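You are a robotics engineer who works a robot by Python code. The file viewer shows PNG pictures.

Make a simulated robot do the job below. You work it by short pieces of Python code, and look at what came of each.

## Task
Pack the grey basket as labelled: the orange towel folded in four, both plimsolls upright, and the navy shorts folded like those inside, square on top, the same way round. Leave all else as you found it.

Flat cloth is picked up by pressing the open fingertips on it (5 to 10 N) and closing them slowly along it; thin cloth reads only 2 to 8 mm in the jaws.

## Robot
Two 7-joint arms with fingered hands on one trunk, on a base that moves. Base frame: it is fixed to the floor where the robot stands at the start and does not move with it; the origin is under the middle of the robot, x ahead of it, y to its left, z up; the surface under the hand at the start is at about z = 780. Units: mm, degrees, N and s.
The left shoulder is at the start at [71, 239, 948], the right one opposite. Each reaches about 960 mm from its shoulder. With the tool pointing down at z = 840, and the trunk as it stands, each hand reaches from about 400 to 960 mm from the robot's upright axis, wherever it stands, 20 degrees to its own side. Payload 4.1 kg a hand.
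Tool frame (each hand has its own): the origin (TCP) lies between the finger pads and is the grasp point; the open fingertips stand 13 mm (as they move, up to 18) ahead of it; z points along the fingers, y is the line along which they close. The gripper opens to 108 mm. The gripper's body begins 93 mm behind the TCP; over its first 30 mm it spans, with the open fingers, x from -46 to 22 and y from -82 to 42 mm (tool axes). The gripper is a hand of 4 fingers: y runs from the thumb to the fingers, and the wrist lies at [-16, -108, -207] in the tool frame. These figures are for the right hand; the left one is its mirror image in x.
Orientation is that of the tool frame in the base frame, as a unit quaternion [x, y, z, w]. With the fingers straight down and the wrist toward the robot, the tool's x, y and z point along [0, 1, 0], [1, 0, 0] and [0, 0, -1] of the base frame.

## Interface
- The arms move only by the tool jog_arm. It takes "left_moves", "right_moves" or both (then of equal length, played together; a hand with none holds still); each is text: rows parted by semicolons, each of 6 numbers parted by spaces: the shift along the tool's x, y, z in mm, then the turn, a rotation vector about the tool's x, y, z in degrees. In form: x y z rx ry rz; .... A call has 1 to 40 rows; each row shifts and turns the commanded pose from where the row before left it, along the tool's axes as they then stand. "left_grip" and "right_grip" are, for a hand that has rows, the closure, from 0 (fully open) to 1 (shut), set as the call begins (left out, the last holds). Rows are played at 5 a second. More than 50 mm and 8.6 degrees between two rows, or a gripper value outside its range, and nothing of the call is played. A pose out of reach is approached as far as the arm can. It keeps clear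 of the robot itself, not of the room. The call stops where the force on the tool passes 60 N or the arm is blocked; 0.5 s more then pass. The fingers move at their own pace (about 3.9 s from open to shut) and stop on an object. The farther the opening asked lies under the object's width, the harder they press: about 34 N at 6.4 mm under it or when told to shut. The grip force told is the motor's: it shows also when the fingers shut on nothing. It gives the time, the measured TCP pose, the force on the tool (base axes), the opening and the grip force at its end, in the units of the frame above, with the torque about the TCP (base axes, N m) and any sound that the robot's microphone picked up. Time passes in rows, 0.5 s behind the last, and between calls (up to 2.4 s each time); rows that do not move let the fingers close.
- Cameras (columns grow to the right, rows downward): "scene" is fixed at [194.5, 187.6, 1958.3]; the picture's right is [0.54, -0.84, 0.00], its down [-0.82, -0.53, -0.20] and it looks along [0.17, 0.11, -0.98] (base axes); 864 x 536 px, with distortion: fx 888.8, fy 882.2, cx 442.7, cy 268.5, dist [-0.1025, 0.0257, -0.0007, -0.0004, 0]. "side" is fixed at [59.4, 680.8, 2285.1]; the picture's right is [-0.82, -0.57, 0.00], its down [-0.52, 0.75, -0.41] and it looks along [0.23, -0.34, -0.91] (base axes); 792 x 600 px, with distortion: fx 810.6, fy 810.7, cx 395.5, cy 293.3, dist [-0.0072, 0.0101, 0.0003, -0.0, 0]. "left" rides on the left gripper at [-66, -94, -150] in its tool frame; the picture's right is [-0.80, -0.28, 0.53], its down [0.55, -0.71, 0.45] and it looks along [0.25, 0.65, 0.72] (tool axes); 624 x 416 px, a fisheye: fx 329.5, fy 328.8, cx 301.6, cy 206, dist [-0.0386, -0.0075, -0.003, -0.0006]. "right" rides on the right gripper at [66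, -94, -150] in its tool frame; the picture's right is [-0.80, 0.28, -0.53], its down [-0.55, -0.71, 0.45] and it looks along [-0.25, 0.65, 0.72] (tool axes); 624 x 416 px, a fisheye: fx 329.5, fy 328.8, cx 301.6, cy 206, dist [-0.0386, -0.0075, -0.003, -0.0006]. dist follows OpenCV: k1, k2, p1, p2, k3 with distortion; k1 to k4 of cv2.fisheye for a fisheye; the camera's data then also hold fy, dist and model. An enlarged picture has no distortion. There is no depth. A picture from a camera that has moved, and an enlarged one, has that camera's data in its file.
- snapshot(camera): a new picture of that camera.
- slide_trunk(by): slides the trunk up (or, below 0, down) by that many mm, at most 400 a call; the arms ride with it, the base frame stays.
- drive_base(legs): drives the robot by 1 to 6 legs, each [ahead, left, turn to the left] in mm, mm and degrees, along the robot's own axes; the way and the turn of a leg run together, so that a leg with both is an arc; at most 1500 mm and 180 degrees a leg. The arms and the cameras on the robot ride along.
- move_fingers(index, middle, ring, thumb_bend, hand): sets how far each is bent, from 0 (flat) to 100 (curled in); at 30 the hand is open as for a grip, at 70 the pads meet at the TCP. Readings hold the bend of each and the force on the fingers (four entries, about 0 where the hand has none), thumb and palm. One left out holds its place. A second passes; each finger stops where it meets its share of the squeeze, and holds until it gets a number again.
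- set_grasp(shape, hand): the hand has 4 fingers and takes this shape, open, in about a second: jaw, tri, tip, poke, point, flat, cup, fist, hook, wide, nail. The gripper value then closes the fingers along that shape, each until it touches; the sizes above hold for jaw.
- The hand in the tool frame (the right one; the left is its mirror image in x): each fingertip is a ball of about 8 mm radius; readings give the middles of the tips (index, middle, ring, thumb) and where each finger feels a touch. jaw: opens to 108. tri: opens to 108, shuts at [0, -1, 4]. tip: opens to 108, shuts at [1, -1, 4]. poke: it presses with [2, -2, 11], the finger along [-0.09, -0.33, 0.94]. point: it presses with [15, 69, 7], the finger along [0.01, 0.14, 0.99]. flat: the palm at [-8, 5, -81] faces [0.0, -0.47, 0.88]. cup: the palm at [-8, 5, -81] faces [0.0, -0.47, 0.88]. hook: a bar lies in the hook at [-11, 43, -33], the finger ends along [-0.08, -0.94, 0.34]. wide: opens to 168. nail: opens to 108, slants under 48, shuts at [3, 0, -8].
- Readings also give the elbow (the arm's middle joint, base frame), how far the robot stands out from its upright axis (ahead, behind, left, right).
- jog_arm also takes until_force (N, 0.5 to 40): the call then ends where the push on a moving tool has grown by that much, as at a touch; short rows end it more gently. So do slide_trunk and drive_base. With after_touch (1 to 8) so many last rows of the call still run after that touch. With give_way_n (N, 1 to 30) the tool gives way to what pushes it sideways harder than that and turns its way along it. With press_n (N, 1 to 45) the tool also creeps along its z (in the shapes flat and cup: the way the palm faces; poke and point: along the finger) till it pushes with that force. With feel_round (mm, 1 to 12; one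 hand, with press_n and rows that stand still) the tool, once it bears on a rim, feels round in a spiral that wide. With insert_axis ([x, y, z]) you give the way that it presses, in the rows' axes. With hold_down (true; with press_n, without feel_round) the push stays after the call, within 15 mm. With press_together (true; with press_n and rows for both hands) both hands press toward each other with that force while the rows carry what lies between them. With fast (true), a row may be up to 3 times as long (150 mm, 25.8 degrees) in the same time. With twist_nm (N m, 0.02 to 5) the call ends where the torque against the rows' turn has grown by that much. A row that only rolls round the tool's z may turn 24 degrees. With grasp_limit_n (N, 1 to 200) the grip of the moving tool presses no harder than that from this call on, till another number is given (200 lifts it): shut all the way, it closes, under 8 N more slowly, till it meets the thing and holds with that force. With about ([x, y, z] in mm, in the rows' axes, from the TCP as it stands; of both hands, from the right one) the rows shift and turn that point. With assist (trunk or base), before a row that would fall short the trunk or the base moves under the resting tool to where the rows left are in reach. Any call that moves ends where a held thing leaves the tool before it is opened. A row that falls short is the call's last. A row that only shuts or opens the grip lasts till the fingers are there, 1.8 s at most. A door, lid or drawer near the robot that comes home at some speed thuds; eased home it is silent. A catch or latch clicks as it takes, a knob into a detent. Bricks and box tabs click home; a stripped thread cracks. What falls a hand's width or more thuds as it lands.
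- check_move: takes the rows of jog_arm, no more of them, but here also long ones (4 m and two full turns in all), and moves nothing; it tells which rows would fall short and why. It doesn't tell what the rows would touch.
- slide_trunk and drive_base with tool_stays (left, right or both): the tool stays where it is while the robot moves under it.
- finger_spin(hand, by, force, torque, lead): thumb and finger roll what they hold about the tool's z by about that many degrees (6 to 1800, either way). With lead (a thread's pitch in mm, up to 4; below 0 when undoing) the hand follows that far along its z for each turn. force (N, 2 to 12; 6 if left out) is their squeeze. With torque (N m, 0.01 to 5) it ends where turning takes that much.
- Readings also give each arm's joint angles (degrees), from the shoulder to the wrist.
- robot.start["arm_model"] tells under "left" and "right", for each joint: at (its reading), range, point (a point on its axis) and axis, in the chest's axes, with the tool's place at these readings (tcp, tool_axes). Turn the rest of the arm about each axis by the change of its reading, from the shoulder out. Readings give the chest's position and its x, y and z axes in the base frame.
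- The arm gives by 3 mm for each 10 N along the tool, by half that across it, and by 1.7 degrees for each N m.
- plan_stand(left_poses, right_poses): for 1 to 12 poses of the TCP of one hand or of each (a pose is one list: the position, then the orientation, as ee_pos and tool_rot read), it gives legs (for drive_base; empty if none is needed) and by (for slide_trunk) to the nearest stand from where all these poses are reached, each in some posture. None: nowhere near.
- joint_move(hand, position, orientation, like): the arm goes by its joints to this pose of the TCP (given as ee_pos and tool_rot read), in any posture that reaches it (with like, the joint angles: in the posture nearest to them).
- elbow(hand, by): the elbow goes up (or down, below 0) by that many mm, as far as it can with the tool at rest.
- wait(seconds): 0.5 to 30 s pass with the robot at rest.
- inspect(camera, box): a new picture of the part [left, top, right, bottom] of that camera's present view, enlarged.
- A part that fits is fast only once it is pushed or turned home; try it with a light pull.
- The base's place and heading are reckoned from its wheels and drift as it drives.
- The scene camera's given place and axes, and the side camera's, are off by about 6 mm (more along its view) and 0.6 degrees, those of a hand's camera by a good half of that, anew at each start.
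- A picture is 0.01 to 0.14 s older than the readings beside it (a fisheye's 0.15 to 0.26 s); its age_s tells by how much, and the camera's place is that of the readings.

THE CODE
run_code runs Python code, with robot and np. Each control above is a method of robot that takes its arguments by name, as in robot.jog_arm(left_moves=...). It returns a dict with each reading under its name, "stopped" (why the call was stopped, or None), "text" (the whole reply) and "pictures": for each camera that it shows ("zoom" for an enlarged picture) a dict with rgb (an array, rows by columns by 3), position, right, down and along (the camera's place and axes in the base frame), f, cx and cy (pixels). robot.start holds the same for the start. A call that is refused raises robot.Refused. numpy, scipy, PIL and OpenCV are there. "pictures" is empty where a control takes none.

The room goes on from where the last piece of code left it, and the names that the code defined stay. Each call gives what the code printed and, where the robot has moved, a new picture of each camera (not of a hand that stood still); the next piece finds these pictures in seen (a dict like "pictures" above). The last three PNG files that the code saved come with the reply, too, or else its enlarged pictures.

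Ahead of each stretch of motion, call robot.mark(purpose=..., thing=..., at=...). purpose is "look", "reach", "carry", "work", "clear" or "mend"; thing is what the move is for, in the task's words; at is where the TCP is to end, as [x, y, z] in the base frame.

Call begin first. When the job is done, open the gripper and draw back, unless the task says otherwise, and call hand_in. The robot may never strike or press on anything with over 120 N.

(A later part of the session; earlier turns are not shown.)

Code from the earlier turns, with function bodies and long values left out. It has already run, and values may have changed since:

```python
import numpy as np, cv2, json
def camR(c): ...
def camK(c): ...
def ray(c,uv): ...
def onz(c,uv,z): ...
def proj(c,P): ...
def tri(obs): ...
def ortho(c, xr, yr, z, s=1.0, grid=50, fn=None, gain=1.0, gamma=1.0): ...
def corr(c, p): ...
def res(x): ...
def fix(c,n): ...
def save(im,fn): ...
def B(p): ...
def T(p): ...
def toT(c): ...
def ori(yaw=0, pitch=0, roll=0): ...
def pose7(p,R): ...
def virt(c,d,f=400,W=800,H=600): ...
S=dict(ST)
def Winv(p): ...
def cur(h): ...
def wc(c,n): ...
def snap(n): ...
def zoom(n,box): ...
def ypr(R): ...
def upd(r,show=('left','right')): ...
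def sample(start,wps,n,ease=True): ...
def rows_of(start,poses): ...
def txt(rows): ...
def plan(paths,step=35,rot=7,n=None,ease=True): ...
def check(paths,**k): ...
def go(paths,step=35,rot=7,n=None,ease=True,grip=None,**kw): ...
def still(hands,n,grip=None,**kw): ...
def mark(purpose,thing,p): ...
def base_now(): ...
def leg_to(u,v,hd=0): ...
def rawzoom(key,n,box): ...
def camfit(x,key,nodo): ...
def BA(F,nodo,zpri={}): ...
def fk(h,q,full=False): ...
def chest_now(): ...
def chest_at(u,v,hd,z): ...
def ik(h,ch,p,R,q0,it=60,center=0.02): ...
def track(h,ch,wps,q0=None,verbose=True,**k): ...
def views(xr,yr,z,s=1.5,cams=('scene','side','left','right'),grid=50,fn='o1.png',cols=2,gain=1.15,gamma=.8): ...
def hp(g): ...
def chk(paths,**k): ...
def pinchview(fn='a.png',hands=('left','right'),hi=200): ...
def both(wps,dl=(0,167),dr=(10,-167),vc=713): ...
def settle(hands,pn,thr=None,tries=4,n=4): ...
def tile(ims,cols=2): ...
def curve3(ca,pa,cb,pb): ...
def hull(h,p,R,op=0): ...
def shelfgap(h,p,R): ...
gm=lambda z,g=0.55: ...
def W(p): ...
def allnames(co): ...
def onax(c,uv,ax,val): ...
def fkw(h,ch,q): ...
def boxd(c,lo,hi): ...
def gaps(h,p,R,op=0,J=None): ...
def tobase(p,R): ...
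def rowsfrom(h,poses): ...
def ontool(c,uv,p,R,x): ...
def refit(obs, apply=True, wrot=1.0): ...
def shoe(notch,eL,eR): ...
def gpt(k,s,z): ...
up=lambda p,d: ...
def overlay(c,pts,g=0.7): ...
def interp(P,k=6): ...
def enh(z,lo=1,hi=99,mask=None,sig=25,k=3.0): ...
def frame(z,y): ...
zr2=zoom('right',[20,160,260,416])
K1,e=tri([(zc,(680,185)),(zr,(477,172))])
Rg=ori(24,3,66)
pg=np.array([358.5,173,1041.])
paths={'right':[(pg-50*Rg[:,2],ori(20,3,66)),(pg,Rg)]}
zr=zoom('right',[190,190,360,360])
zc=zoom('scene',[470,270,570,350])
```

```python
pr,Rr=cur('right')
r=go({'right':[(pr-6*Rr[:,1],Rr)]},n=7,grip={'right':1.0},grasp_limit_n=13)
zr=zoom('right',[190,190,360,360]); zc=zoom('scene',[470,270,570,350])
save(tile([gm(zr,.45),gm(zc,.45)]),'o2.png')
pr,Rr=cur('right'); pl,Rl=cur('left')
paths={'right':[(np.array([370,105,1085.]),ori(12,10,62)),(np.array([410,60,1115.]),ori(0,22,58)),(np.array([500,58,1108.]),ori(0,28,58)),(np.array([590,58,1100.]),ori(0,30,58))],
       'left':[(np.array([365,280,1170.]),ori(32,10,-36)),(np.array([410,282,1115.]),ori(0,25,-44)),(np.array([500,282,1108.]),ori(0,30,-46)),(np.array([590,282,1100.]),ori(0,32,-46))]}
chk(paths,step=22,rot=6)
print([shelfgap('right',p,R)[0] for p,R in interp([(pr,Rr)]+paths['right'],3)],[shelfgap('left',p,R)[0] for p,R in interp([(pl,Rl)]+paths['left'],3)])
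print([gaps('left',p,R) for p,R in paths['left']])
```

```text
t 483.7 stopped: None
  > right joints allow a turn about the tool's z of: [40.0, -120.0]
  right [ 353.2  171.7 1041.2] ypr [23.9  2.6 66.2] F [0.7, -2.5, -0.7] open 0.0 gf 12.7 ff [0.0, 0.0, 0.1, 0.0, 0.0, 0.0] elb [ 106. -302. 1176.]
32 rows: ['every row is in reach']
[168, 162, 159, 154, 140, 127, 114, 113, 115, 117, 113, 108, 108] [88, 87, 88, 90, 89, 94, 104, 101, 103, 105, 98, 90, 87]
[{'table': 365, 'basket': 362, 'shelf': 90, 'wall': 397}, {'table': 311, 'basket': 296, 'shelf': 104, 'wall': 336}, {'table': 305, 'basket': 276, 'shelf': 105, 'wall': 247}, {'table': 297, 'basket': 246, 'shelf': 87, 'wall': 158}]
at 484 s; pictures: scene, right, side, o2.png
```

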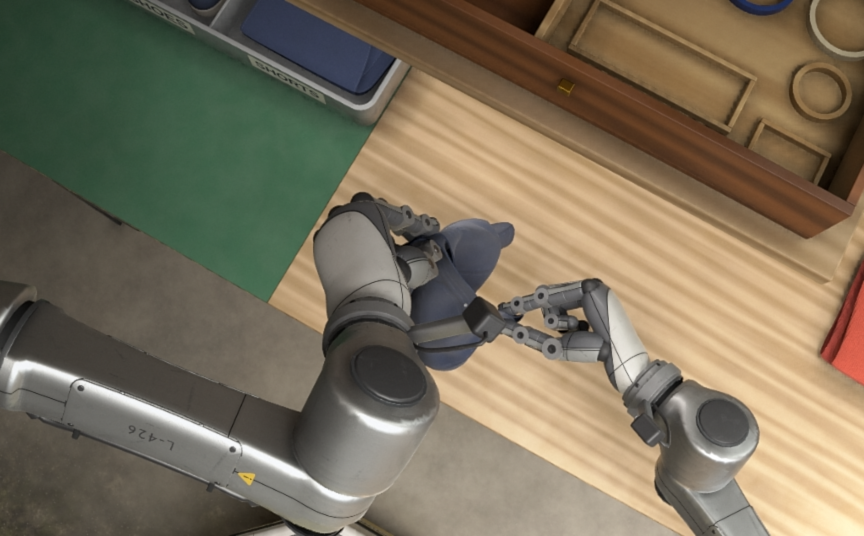

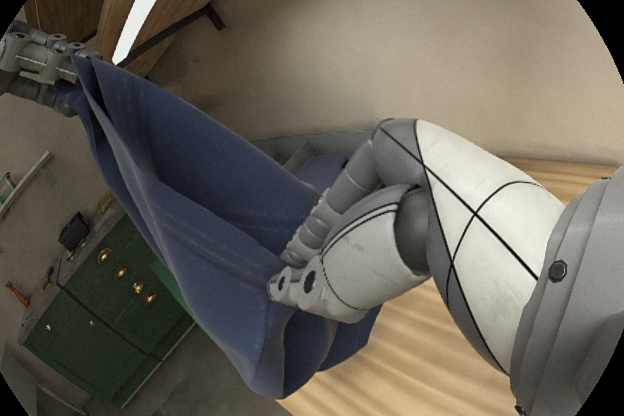

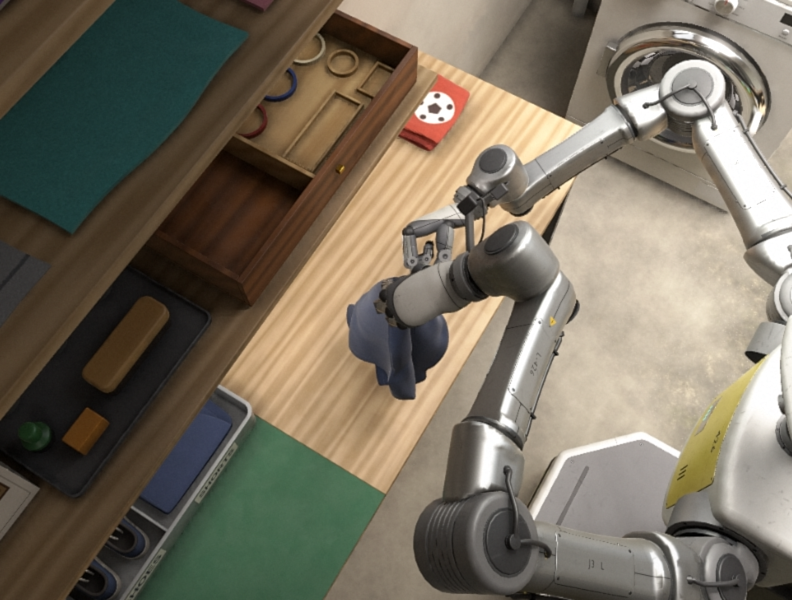

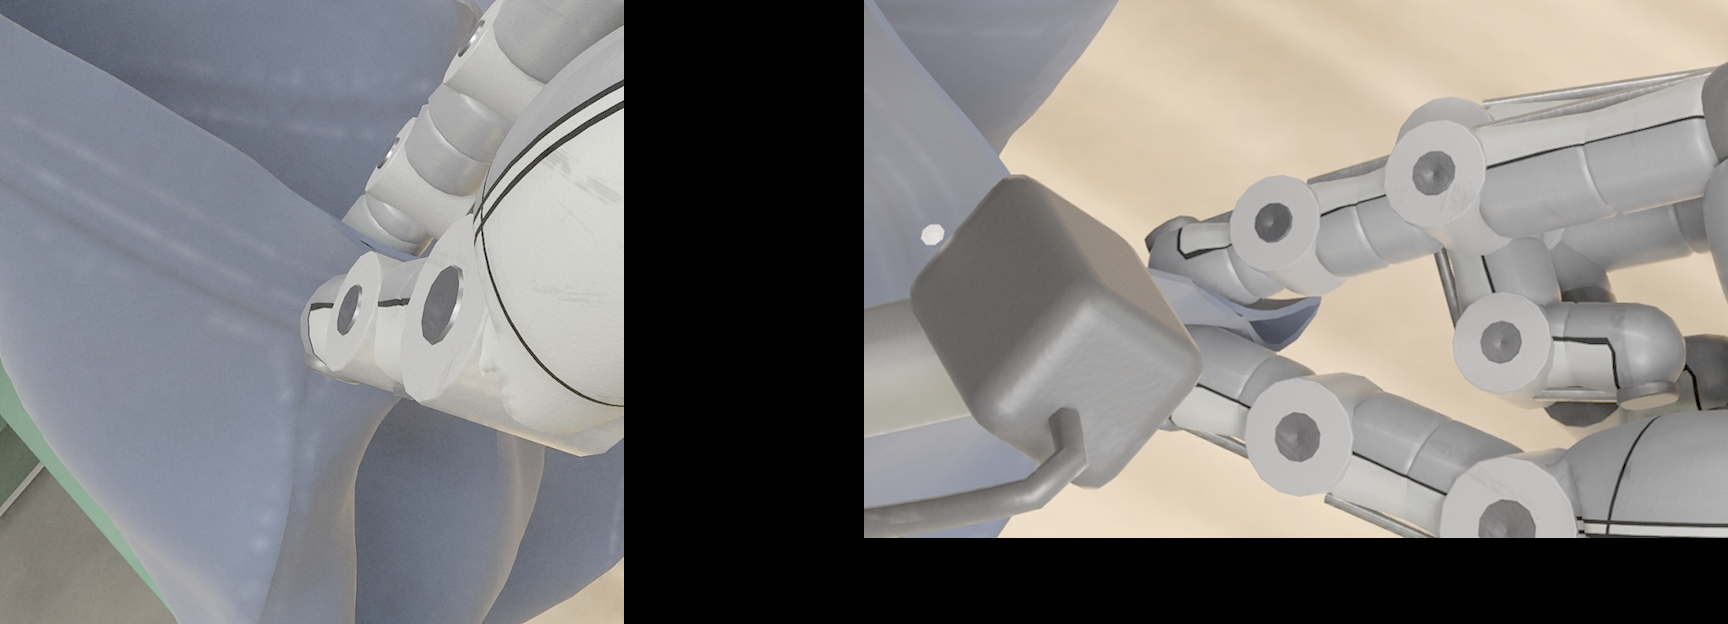

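```python
paths={'right':[(np.array([368,112,1085.]),ori(12,12,50)),(np.array([410,66,1115.]),ori(0,30,32)),(np.array([510,65,1105.]),ori(0,42,28)),(np.array([615,65,1095.]),ori(0,45,28))],
       'left':[(np.array([365,277,1170.]),ori(32,12,-32)),(np.array([410,275,1115.]),ori(0,32,-33)),(np.array([510,275,1105.]),ori(0,42,-33)),(np.array([615,275,1095.]),ori(0,45,-33))]}
chk(paths,step=22,rot=6)
g=[shelfgap('right',p,R)[0] for p,R in interp([(pr,Rr)]+paths['right'],3)]+[shelfgap('left',p,R)[0] for p,R in interp([(pl,Rl)]+paths['left'],3)]; print(g)
if min(g)>50:
    mark('work','navy shorts',(615,65,1095))
    r=go(paths,step=22,rot=6)
```

```text
34 rows: ['every row is in reach']
[168, 155, 150, 143, 127, 114, 102, 97, 98, 103, 107, 106, 102, 88, 86, 87, 88, 89, 94, 104, 98, 100, 105, 109, 110, 108]
t 492.3 stopped: None
  > left joints allow a turn about the tool's z of: [70.0, -140.0]
  > right joints allow a turn about the tool's z of: [140.0, -80.0]
  right [ 614.5   65.1 1096.6] ypr [-0.  45.  28.1] F [0.1, -0.8, -1.0] open 0.0 gf 12.5 ff [0.1, 0.0, 0.1, 0.0, 0.0, 0.0] elb [ 142. -251. 1162.]
  left [ 614.9  274.6 1096. ] ypr [ -0.   44.9 -32.8] F [0.1, 2.5, 2.9] open 0.0 gf 15.4 ff [0.1, 0.0, 0.0, 0.0, 0.0, 0.1] elb [ 142.  595. 1120.]
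at 493 s; pictures: scene, right, left, side
```

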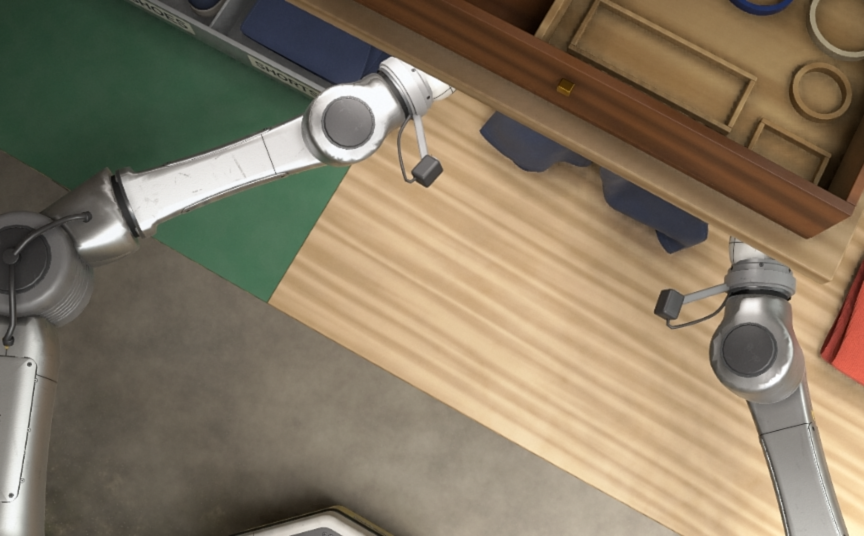

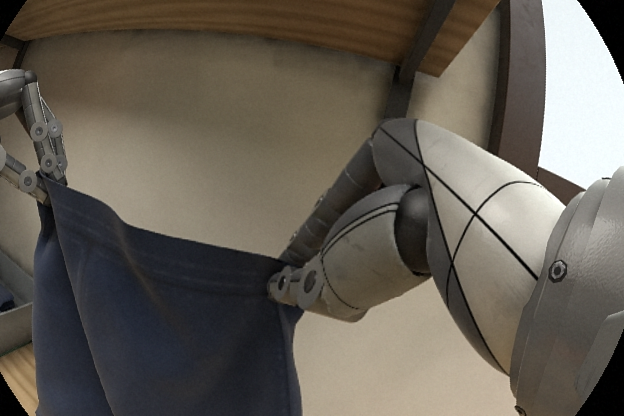

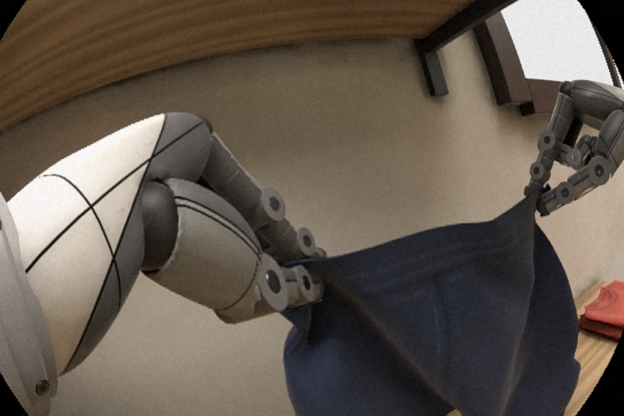

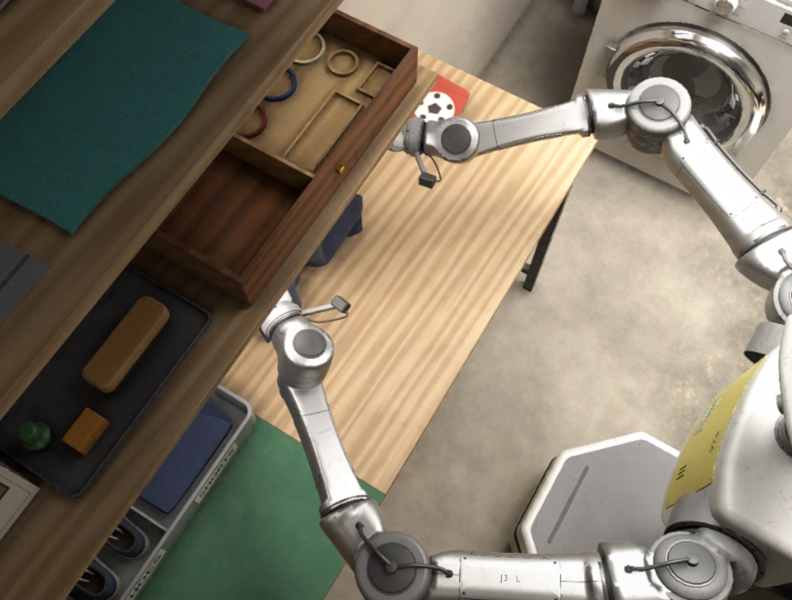

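```python
zc=zoom('scene',[465,95,725,265]); zs=zoom('side',[280,180,390,300])
save(gm(zc,.45),'o1.png'); save(gm(zs,.45),'o2.png')
```

```text
at 493 s; pictures: o1.png, o2.png
```

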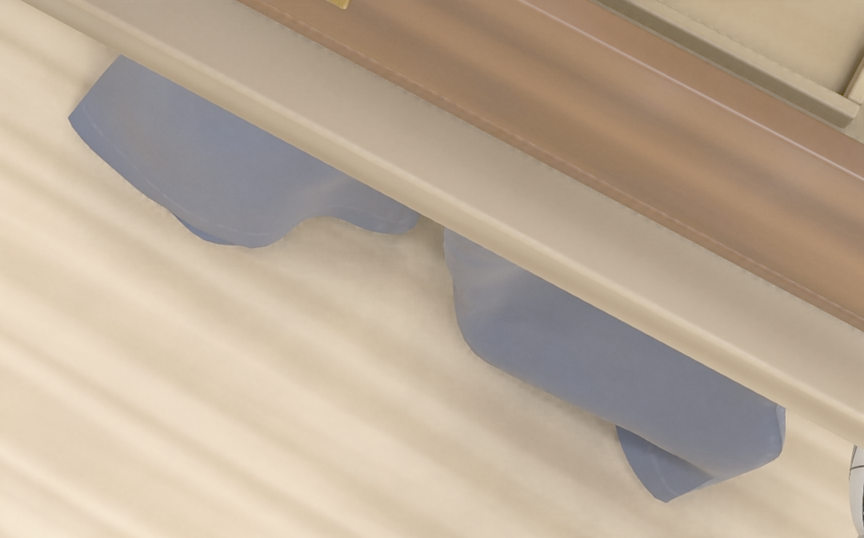

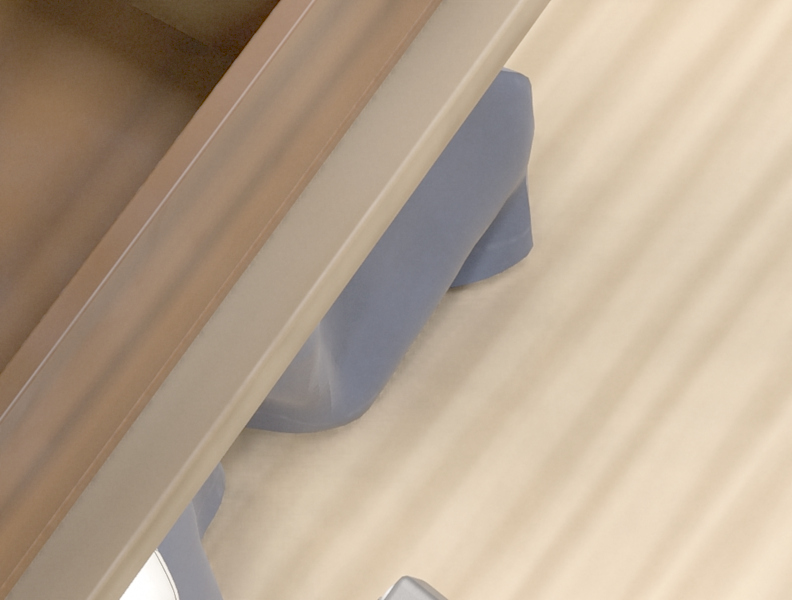

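```python
print(tri([(zc,(667,501)),(zs,(533,245))]),tri([(zc,(780,455)),(zs,(530,80))]),tri([(zc,(485,362)),(zs,(355,420))]))
print(onz(zc,(68,118),790),onz(zc,(255,247),790))
```

```text
(array([576.2,  19.4, 787.1]), [0.0, 0.0]) (array([583.3,   2.2, 889.8]), [0.5, 0.5]) (array([603.5, 115.7, 758.3]), [1.3, 1.3])
[599.5 331.  790. ] [588.  230.1 790. ]
at 493 s; pictures: none, as the robot has not moved
```

```python
pr,Rr=cur('right'); pl,Rl=cur('left')
wp=[(655,1128,46),(700,1132,47),(672,1108,47),(595,1060,48),(480,980,50),(360,888,53),(285,830,55),(244,807,56)]
paths={'right':[(np.array([u,65,z],float),ori(0,p,26)) for u,z,p in wp],'left':[(np.array([u,276,z],float),ori(0,p,-31)) for u,z,p in wp]}
chk(paths,step=24,rot=6)
print([gaps('left',p,R) for p,R in paths['left'][:2]],[gaps('right',p,R) for p,R in paths['right'][:2]])
```

```text
35 rows: ['every row is in reach']
[{'table': 325, 'basket': 261, 'shelf': 73, 'wall': 111}, {'table': 325, 'basket': 256, 'shelf': 73, 'wall': 66}] [{'table': 327, 'basket': 464, 'shelf': 67, 'wall': 113}, {'table': 330, 'basket': 466, 'shelf': 67, 'wall': 68}]
at 493 s; pictures: scene, side
```

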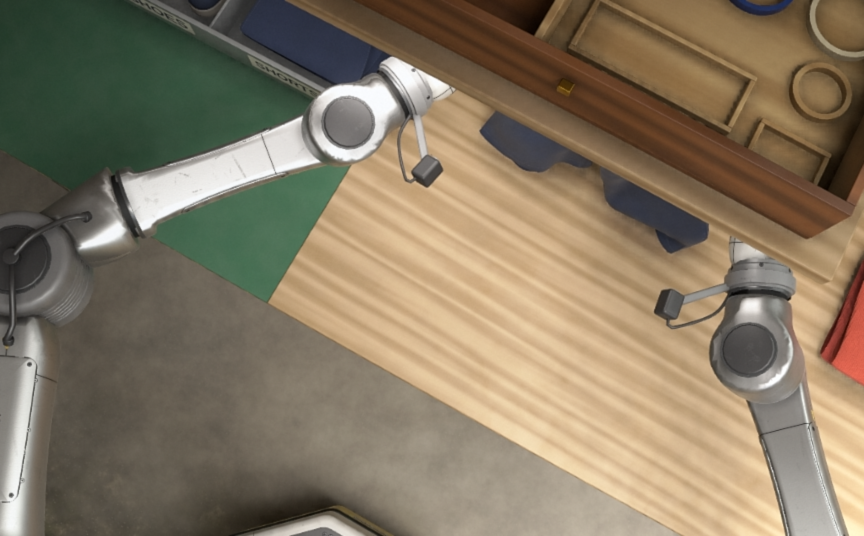

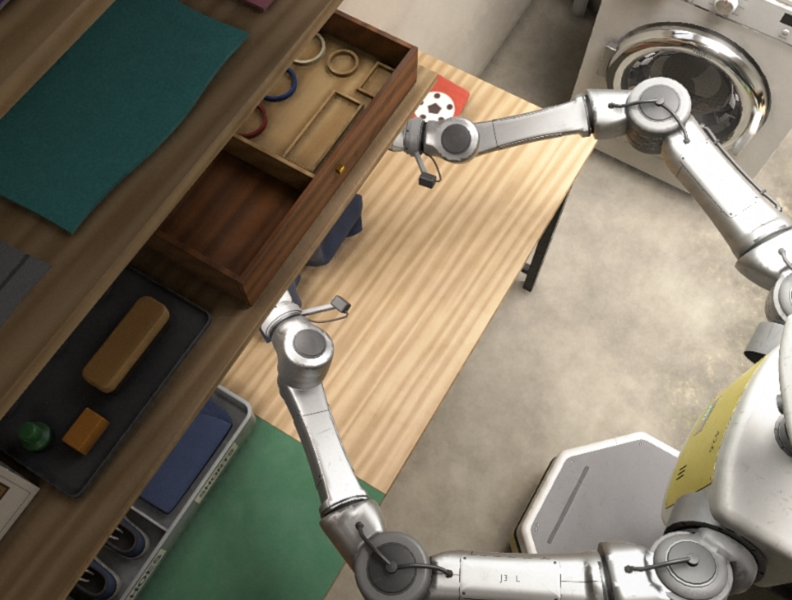

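```python
wp=[(655,1120,53),(698,1125,56),(670,1104,56),(595,1058,56),(480,978,56),(360,888,56),(285,830,56),(244,807,56)]
paths={'right':[(np.array([u,65,z],float),ori(0,p,26)) for u,z,p in wp],'left':[(np.array([u,276,z],float),ori(0,p,-31)) for u,z,p in wp]}
chk(paths,step=24,rot=6)
print([gaps('right',p,R) for p,R in paths['right'][:2]])
mark('work','navy shorts',(244,65,807))
r=go(paths,step=24,rot=6)
c=views((170,650),(-80,420),785,s=1.7,cams=('scene','side'),fn='o1.png',gamma=.55)
```

```text
34 rows: ['every row is in reach']
[{'table': 298, 'basket': 459, 'shelf': 95, 'wall': 112}, {'table': 293, 'basket': 462, 'shelf': 92, 'wall': 69}]
t 500.8 stopped: None
  > left joints allow a turn about the tool's z of: [220.0, -100.0]
  > right joints allow a turn about the tool's z of: [150.0, -230.0]
  right [245.4  63.4 804.2] ypr [ 0.3 56.3 25.7] F [2.0, -1.2, -1.6] open 0.0 gf 12.9 ff [0.1, 0.0, 0.0, 0.0, 0.0, 0.0] elb [ -64. -345.  908.]
  left [244.2 275.3 806.9] ypr [  0.4  56.2 -31.5] F [0.6, 2.8, 3.7] open 0.0 gf 15.6 ff [0.0, 0.0, 0.1, 0.0, 0.1, 0.0] elb [-183.  640.  822.]
at 501 s; pictures: scene, right, left, side, o1.png
```

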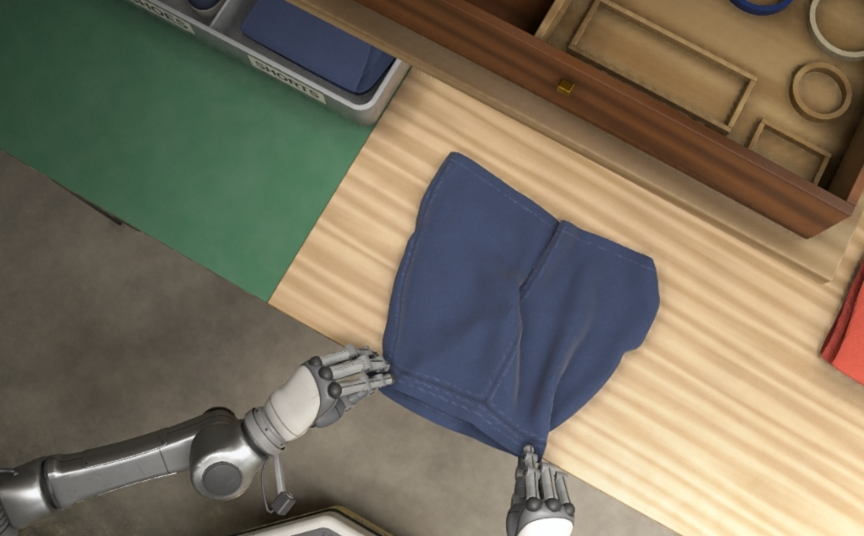

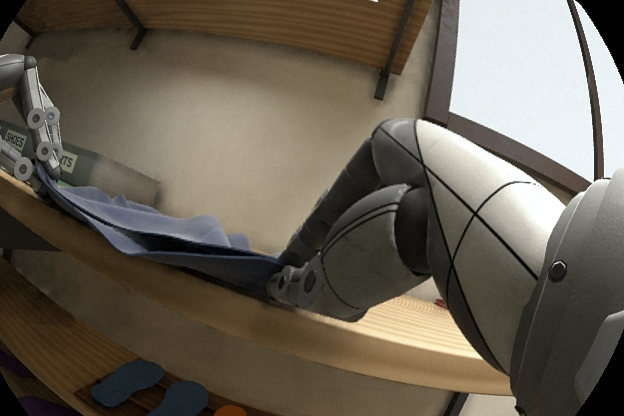

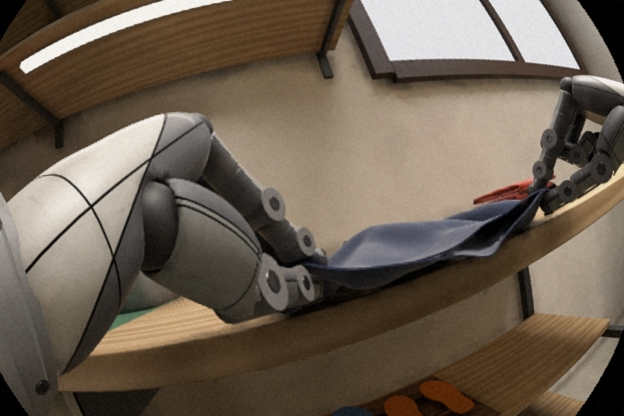

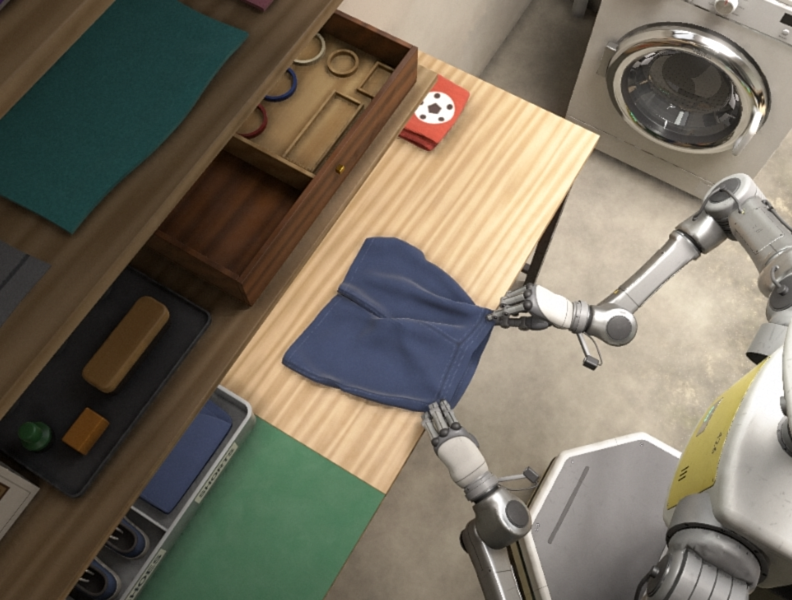

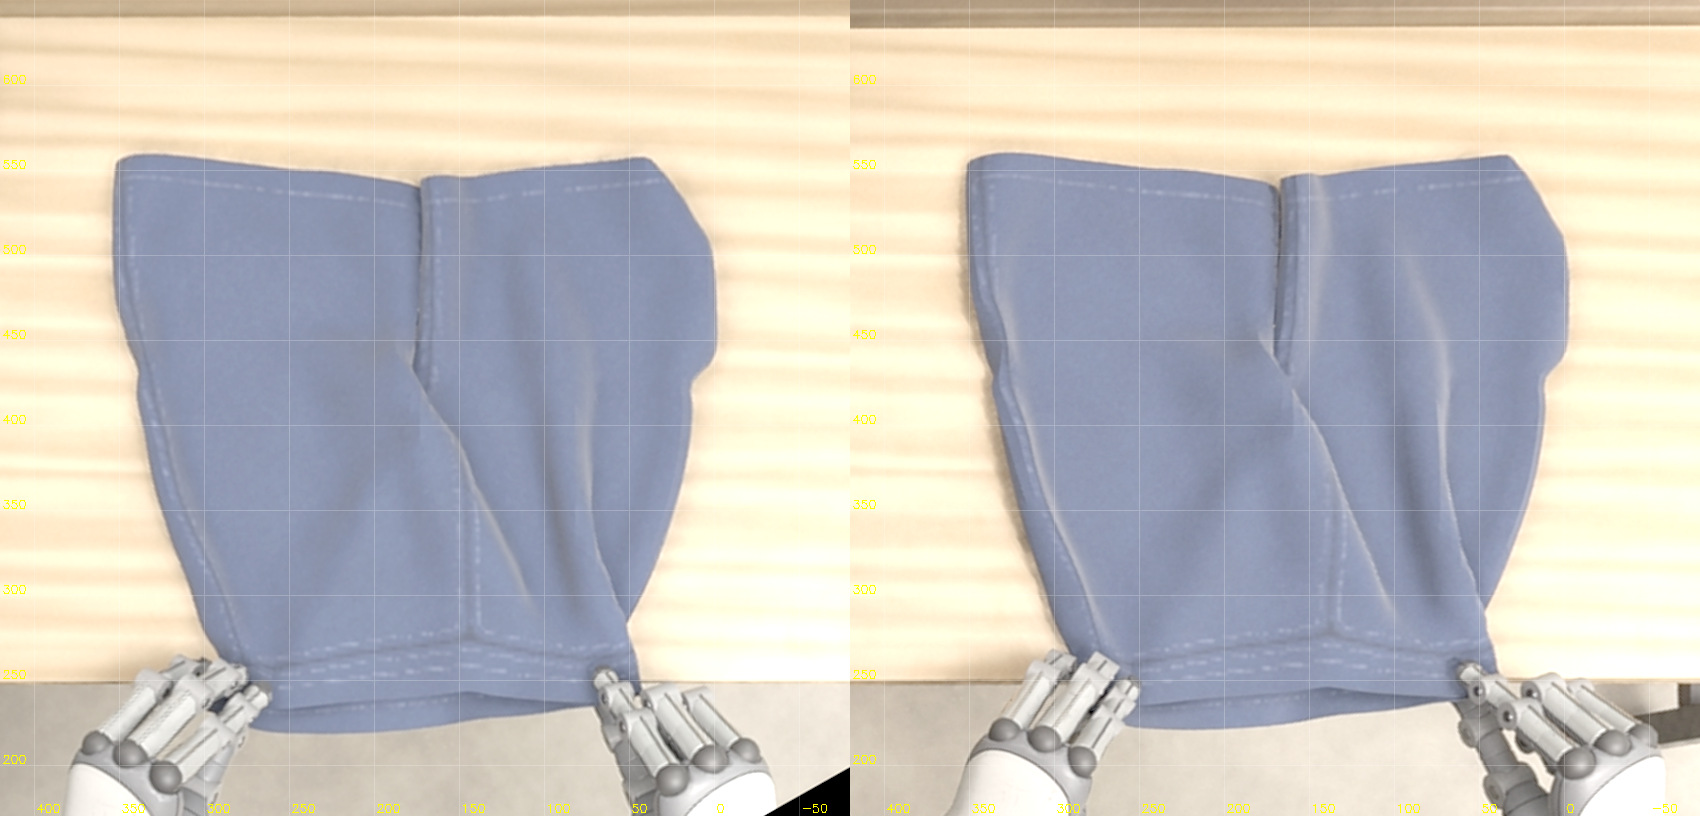

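```python
zr=zoom('right',[30,150,310,330]); zl=zoom('left',[300,160,570,320]); zc=zoom('scene',[370,340,570,480]); zc2=zoom('scene',[510,200,690,400])
save(tile([gm(zr,.5),gm(zl,.5)]),'o2.png'); save(tile([gm(zc,.45),gm(zc2,.45)]),'o1.png')
```

```text
at 501 s; pictures: o2.png, o1.png
```

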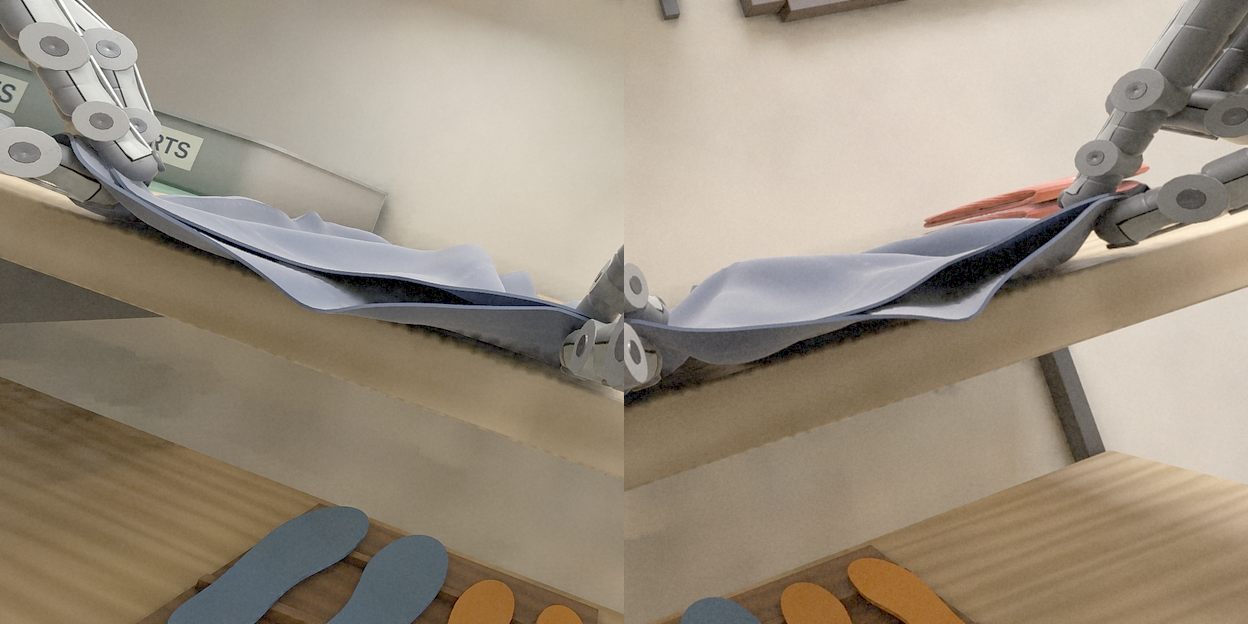

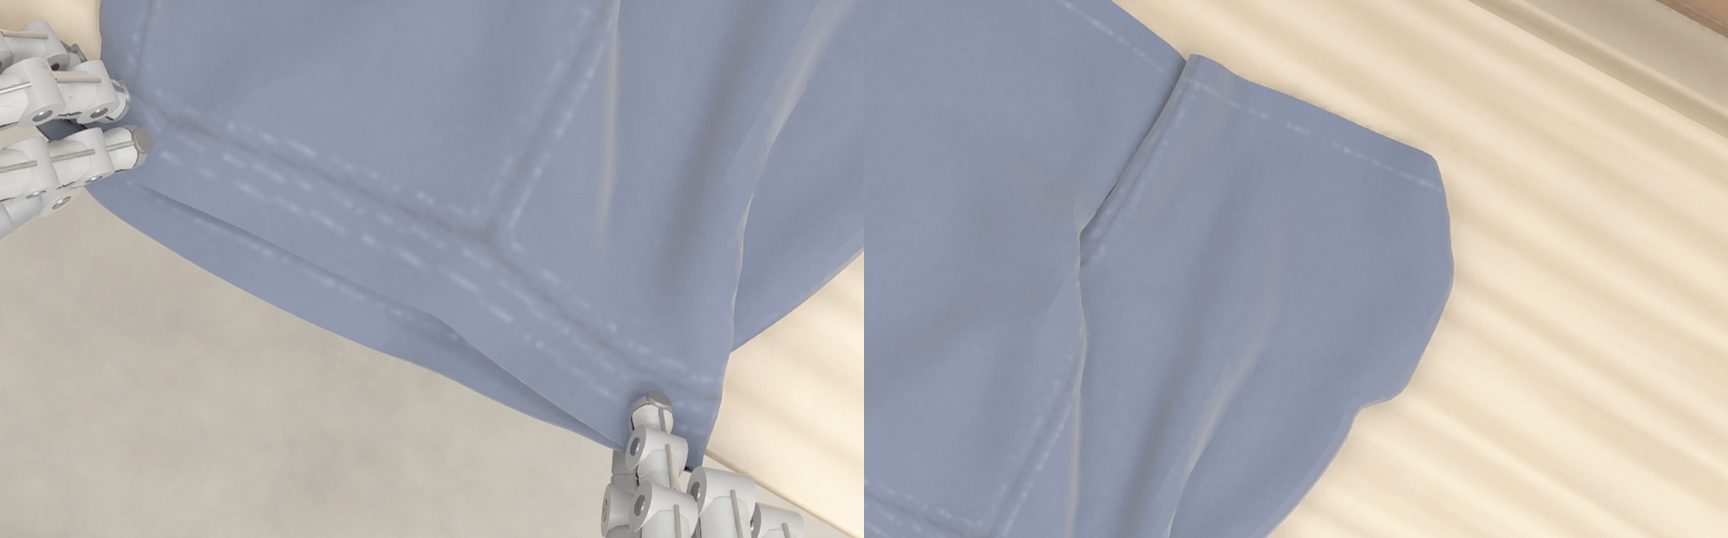

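```python
topL=[(10,322),(80,329),(160,324),(230,315),(270,300),(330,262),(400,230),(450,210),(490,195)]
botL=[(10,330),(60,345),(110,362),(160,350),(200,325),(250,316),(310,319),(350,320),(372,290),(400,262),(450,235),(480,205)]
print('top'); t1=curve3(zr,[(150,205),(200,232),(260,255),(330,272),(400,280),(460,289),(530,298)],zl,topL)
print('bot'); b1=curve3(zr,[(150,225),(200,243),(250,265),(310,308),(380,307),(450,305),(530,306)],zl,botL)
print('top seam L',onz(zc,(160,118),800),'top centre',onz(zc,(495,240),792))
print('edge top',[onz(zc,p,795).round() for p in [(135,185),(280,252),(435,312),(530,385),(615,445)]])
print('edge bot',[onz(zc,p,785).round() for p in [(90,195),(200,270),(400,360),(520,410)]])
```

```text
top
(150, 205) (array([220.4, 232.2, 797.6]), [0.1, 0.1])
(200, 232) (array([219.6, 209.2, 794.2]), [0.0, 0.0])
(260, 255) (array([234.8, 196.6, 791.2]), [0.1, 0.1])
(330, 272) (array([239.9, 170.7, 792.8]), [0.0, 0.0])
(400, 280) (array([365. , 202.5, 784.4]), [0.0, 0.0])
(460, 289) (array([240.7, 119.3, 802.4]), [0.0, 0.0])
(530, 298) (array([741. , 193.4, 776.4]), [0.1, 0.1])
bot
(150, 225) (array([217.2, 225.6, 791.3]), [0.0, 0.0])
(200, 243) (array([233.3, 220.2, 788.1]), [0.1, 0.1])
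(250, 265) (array([256.7, 216.3, 782.3]), [0.0, 0.0])
(310, 308) (array([224.7, 163.2, 780.9]), [0.1, 0.1])
(380, 307) (array([359.5, 206. , 765.1]), [0.0, 0.0])
(450, 305) (array([473.2, 203.9, 765.8]), [0.0, 0.0])
(530, 306) (array([228.4,  88.7, 805.4]), [0.3, 0.3])
top seam L [255.1 261.1 800. ] top centre [276.  140.2 792. ]
edge top [array([231., 257., 795.]), array([236., 203., 795.]), array([244., 146., 795.]), array([239., 106., 795.]), array([236.,  71., 795.])]
edge bot [array([221., 270., 785.]), array([217., 224., 785.]), array([225., 149., 785.]), array([230., 105., 785.])]
at 501 s; pictures: none, as the robot has not moved
```

```python
pr,Rr=cur('right'); pl,Rl=cur('left')
mark('work','navy shorts',(228,62,796))
r=go({'right':[(np.array([228,62,797.]),ori(0,62,22))],'left':[(np.array([232,276,800.]),ori(0,60,-31))]},n=4)
r=still(['right'],2,grip=0.74)
mark('mend','navy shorts',(190,95,800))
r=go({'right':[(np.array([205,60,797.]),ori(0,64,20)),(np.array([185,95,797.]),ori(0,68,15))]},step=12)
c=views((170,400),(-20,340),785,s=2.4,cams=('scene','side'),fn='o1.png',gamma=.55)
zr=zoom('right',[60,170,340,350]); zl=zoom('left',[300,160,570,330]); save(tile([gm(zr,.5),gm(zl,.5)]),'o2.png')
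```

```text
t 502.1 stopped: None
  > left joints allow a turn about the tool's z of: [230.0, -100.0]
  > right joints allow a turn about the tool's z of: [150.0, -300.0]
  right [228.4  62.7 797.1] ypr [ 0.  61.7 22.2] F [2.5, -0.1, -1.9] open 0.0 gf 13.2 ff [0.0, 0.0, 0.0, 0.0, 0.1, 0.0] elb [ -78. -334.  888.]
  left [232.  276.1 799.4] ypr [  0.4  60.  -31.2] F [1.7, 3.5, 5.4] open 0.0 gf 15.3 ff [0.0, 0.0, 0.1, 0.0, 0.0, 0.1] elb [-181.  650.  830.]
t 503.6 stopped: None
  > right joints allow a turn about the tool's z of: [150.0, -300.0]
  right [228.2  62.1 797.4] ypr [-0.2 61.7 22.5] F [2.3, -0.8, -1.5] open 29.7 gf 0.1 ff [0.1, 0.1, 0.0, 0.0, 0.0, 0.0] elb [ -78. -335.  888.]
t 505.5 stopped: None
  > right joints allow a turn about the tool's z of: [140.0, -230.0]
  right [185.1  95.7 796.8] ypr [ 0.7 68.2 13.9] F [2.4, -0.6, -2.8] open 29.7 gf 0.2 ff [0.0, 0.0, 0.1, 0.1, 0.1, 0.0] elb [-103. -292.  838.]
at 505 s; pictures: scene, right, left, side, o1.png, o2.png
```

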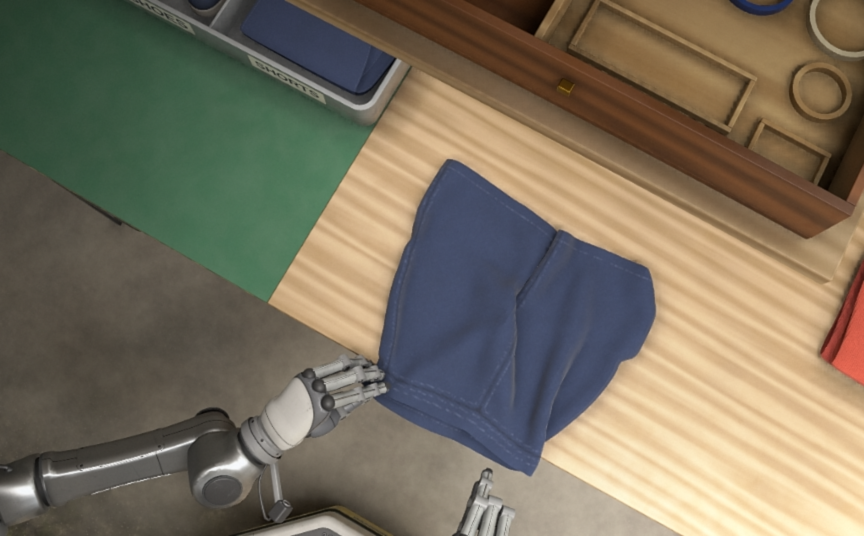

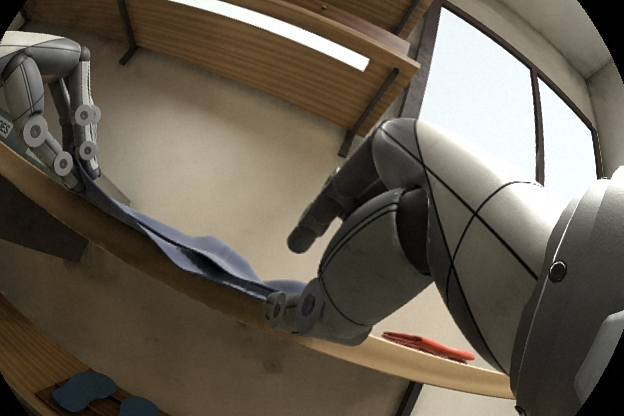

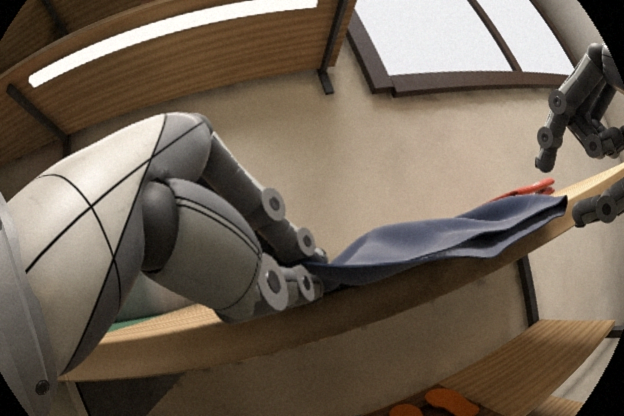

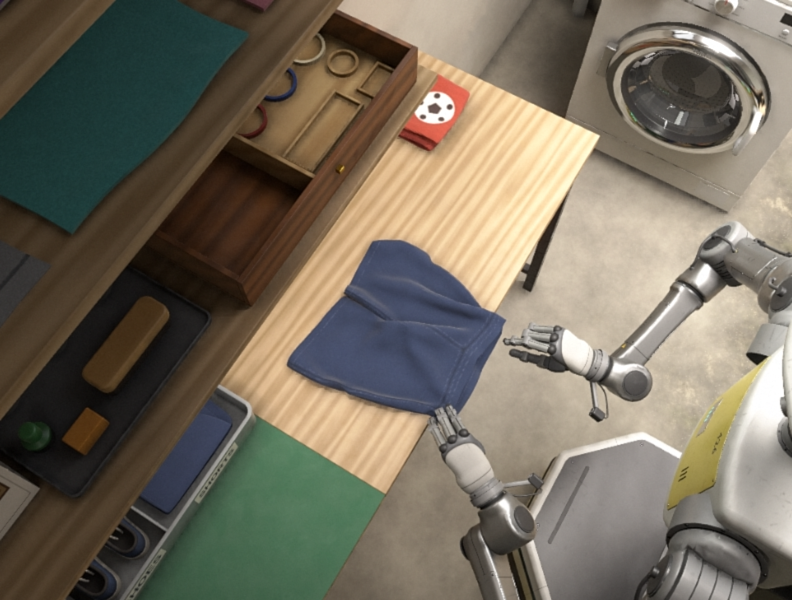

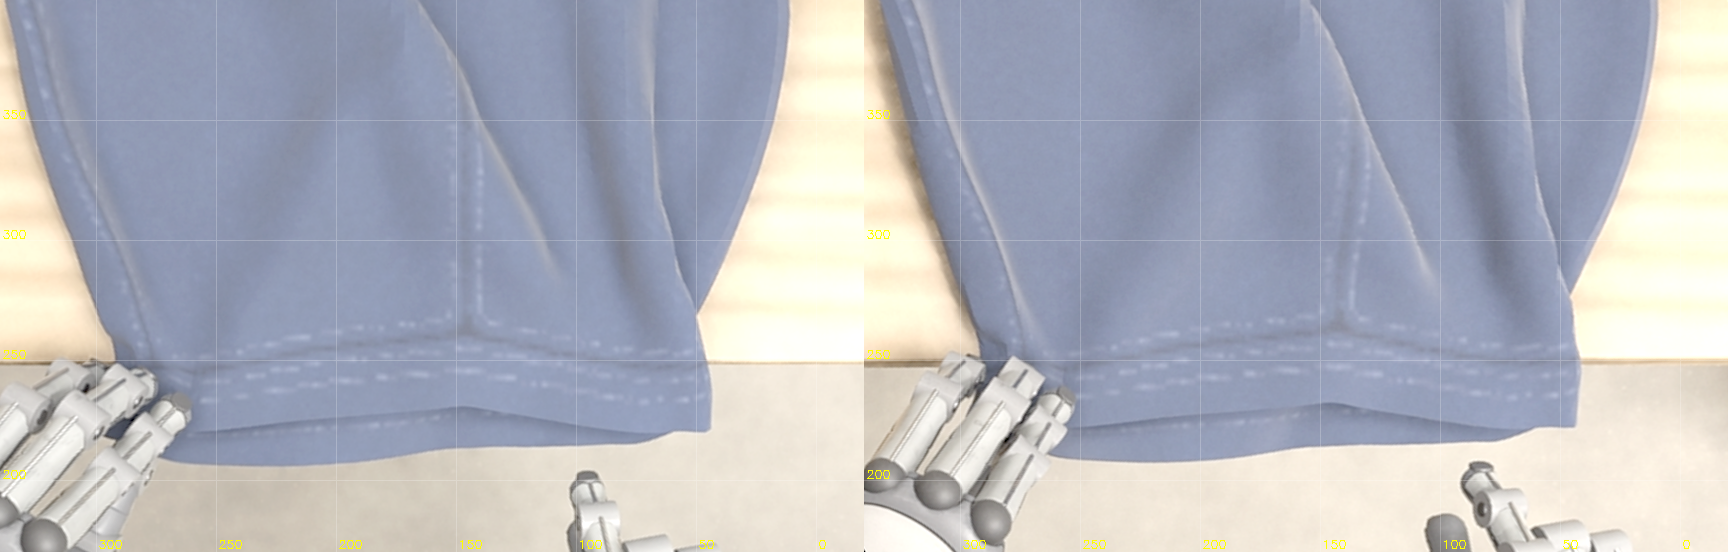

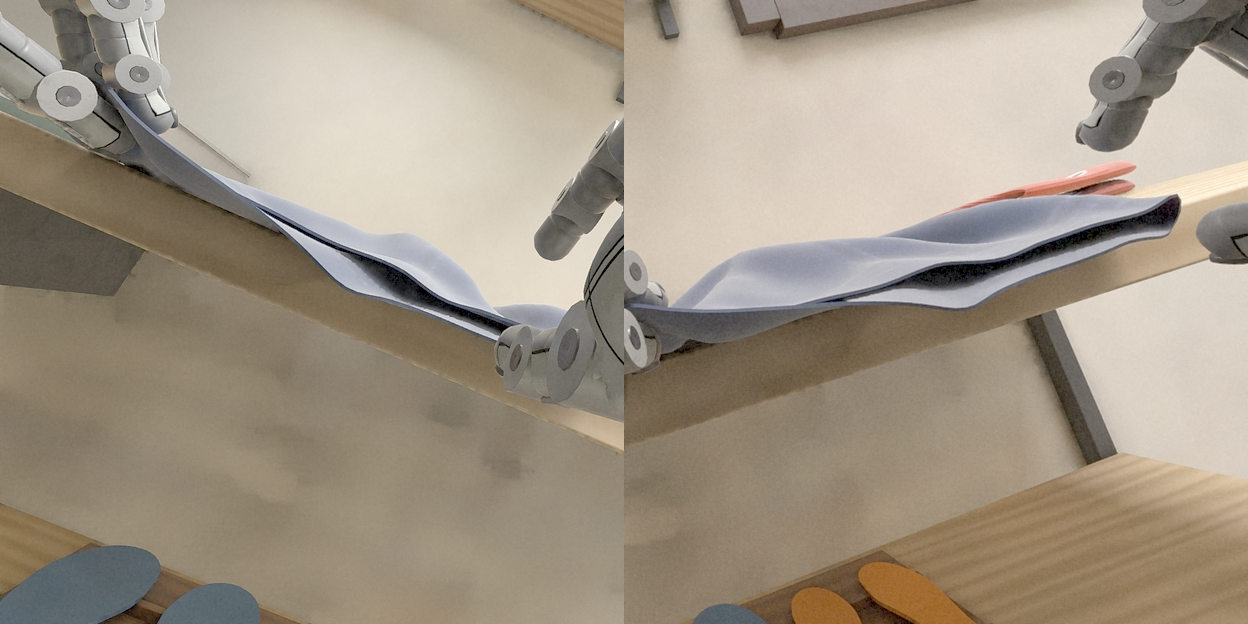

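```python
zc=zoom('scene',[420,400,550,490]); zs=zoom('side',[440,300,530,390])
save(tile([gm(zc,.45),gm(zs,.45)]),'o1.png')
p,R=cur('right'); print(S['right_fingertips']); print('index',p+R@np.array(S['right_fingertips'][0]),'thumb',p+R@np.array(S['right_fingertips'][3]))
def onu(c,px,u):
    w=ray(c,px)[0]; o=np.array(c['position'],float); return (o+w*(u-o[0])/w[0]).round(1)
print('top',[onu(zl,px,u) for px,u in [((265,288),231),((300,268),230),((370,260),226),((430,240),223),((540,202),221)]])
print('bot',[onu(zl,px,u) for px,u in [((260,305),210),((350,308),213),((380,288),214),((460,260),215),((510,240),216),((547,233),221)]])
print('top',[onu(zr,px,u) for px,u in [((290,222),227),((345,249),230),((400,268),228),((445,302),223),((500,318),222)]])
print('bot',[onu(zr,px,u) for px,u in [((290,238),208),((348,291),213),((420,310),214),((490,338),215)]])
```

```text
[[0.6, 22.5, 5.1], [-9.6, -4.4, -50.8], [-27.4, -7.2, -60.0], [-0.8, -22.8, 3.4]]
index [197.9  97.7 815.9] thumb [179.8  95.7 774.3]
top [array([231. , 175.7, 783.2]), array([230. , 159.4, 786.7]), array([226. , 133.1, 782.6]), array([223. , 107.8, 783.7]), array([221. ,  55.2, 785.9])]
bot [array([210. , 193.4, 780.2]), array([213. , 159.7, 770.2]), array([214. , 144.7, 773.5]), array([215. , 108. , 774.5]), array([216. ,  82.6, 776. ]), array([221. ,  58.8, 773.7])]
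top [array([227. , 198.2, 786.2]), array([230. , 174.1, 785.4]), array([228. , 149.9, 787.2]), array([223. , 126.7, 781.8]), array([222. , 103.5, 784.8])]
bot [array([208. , 188.6, 779.7]), array([213. , 161.4, 770.7]), array([214. , 133.8, 774.9]), array([215. , 104.4, 775.8])]
at 505 s; pictures: o1.png
```

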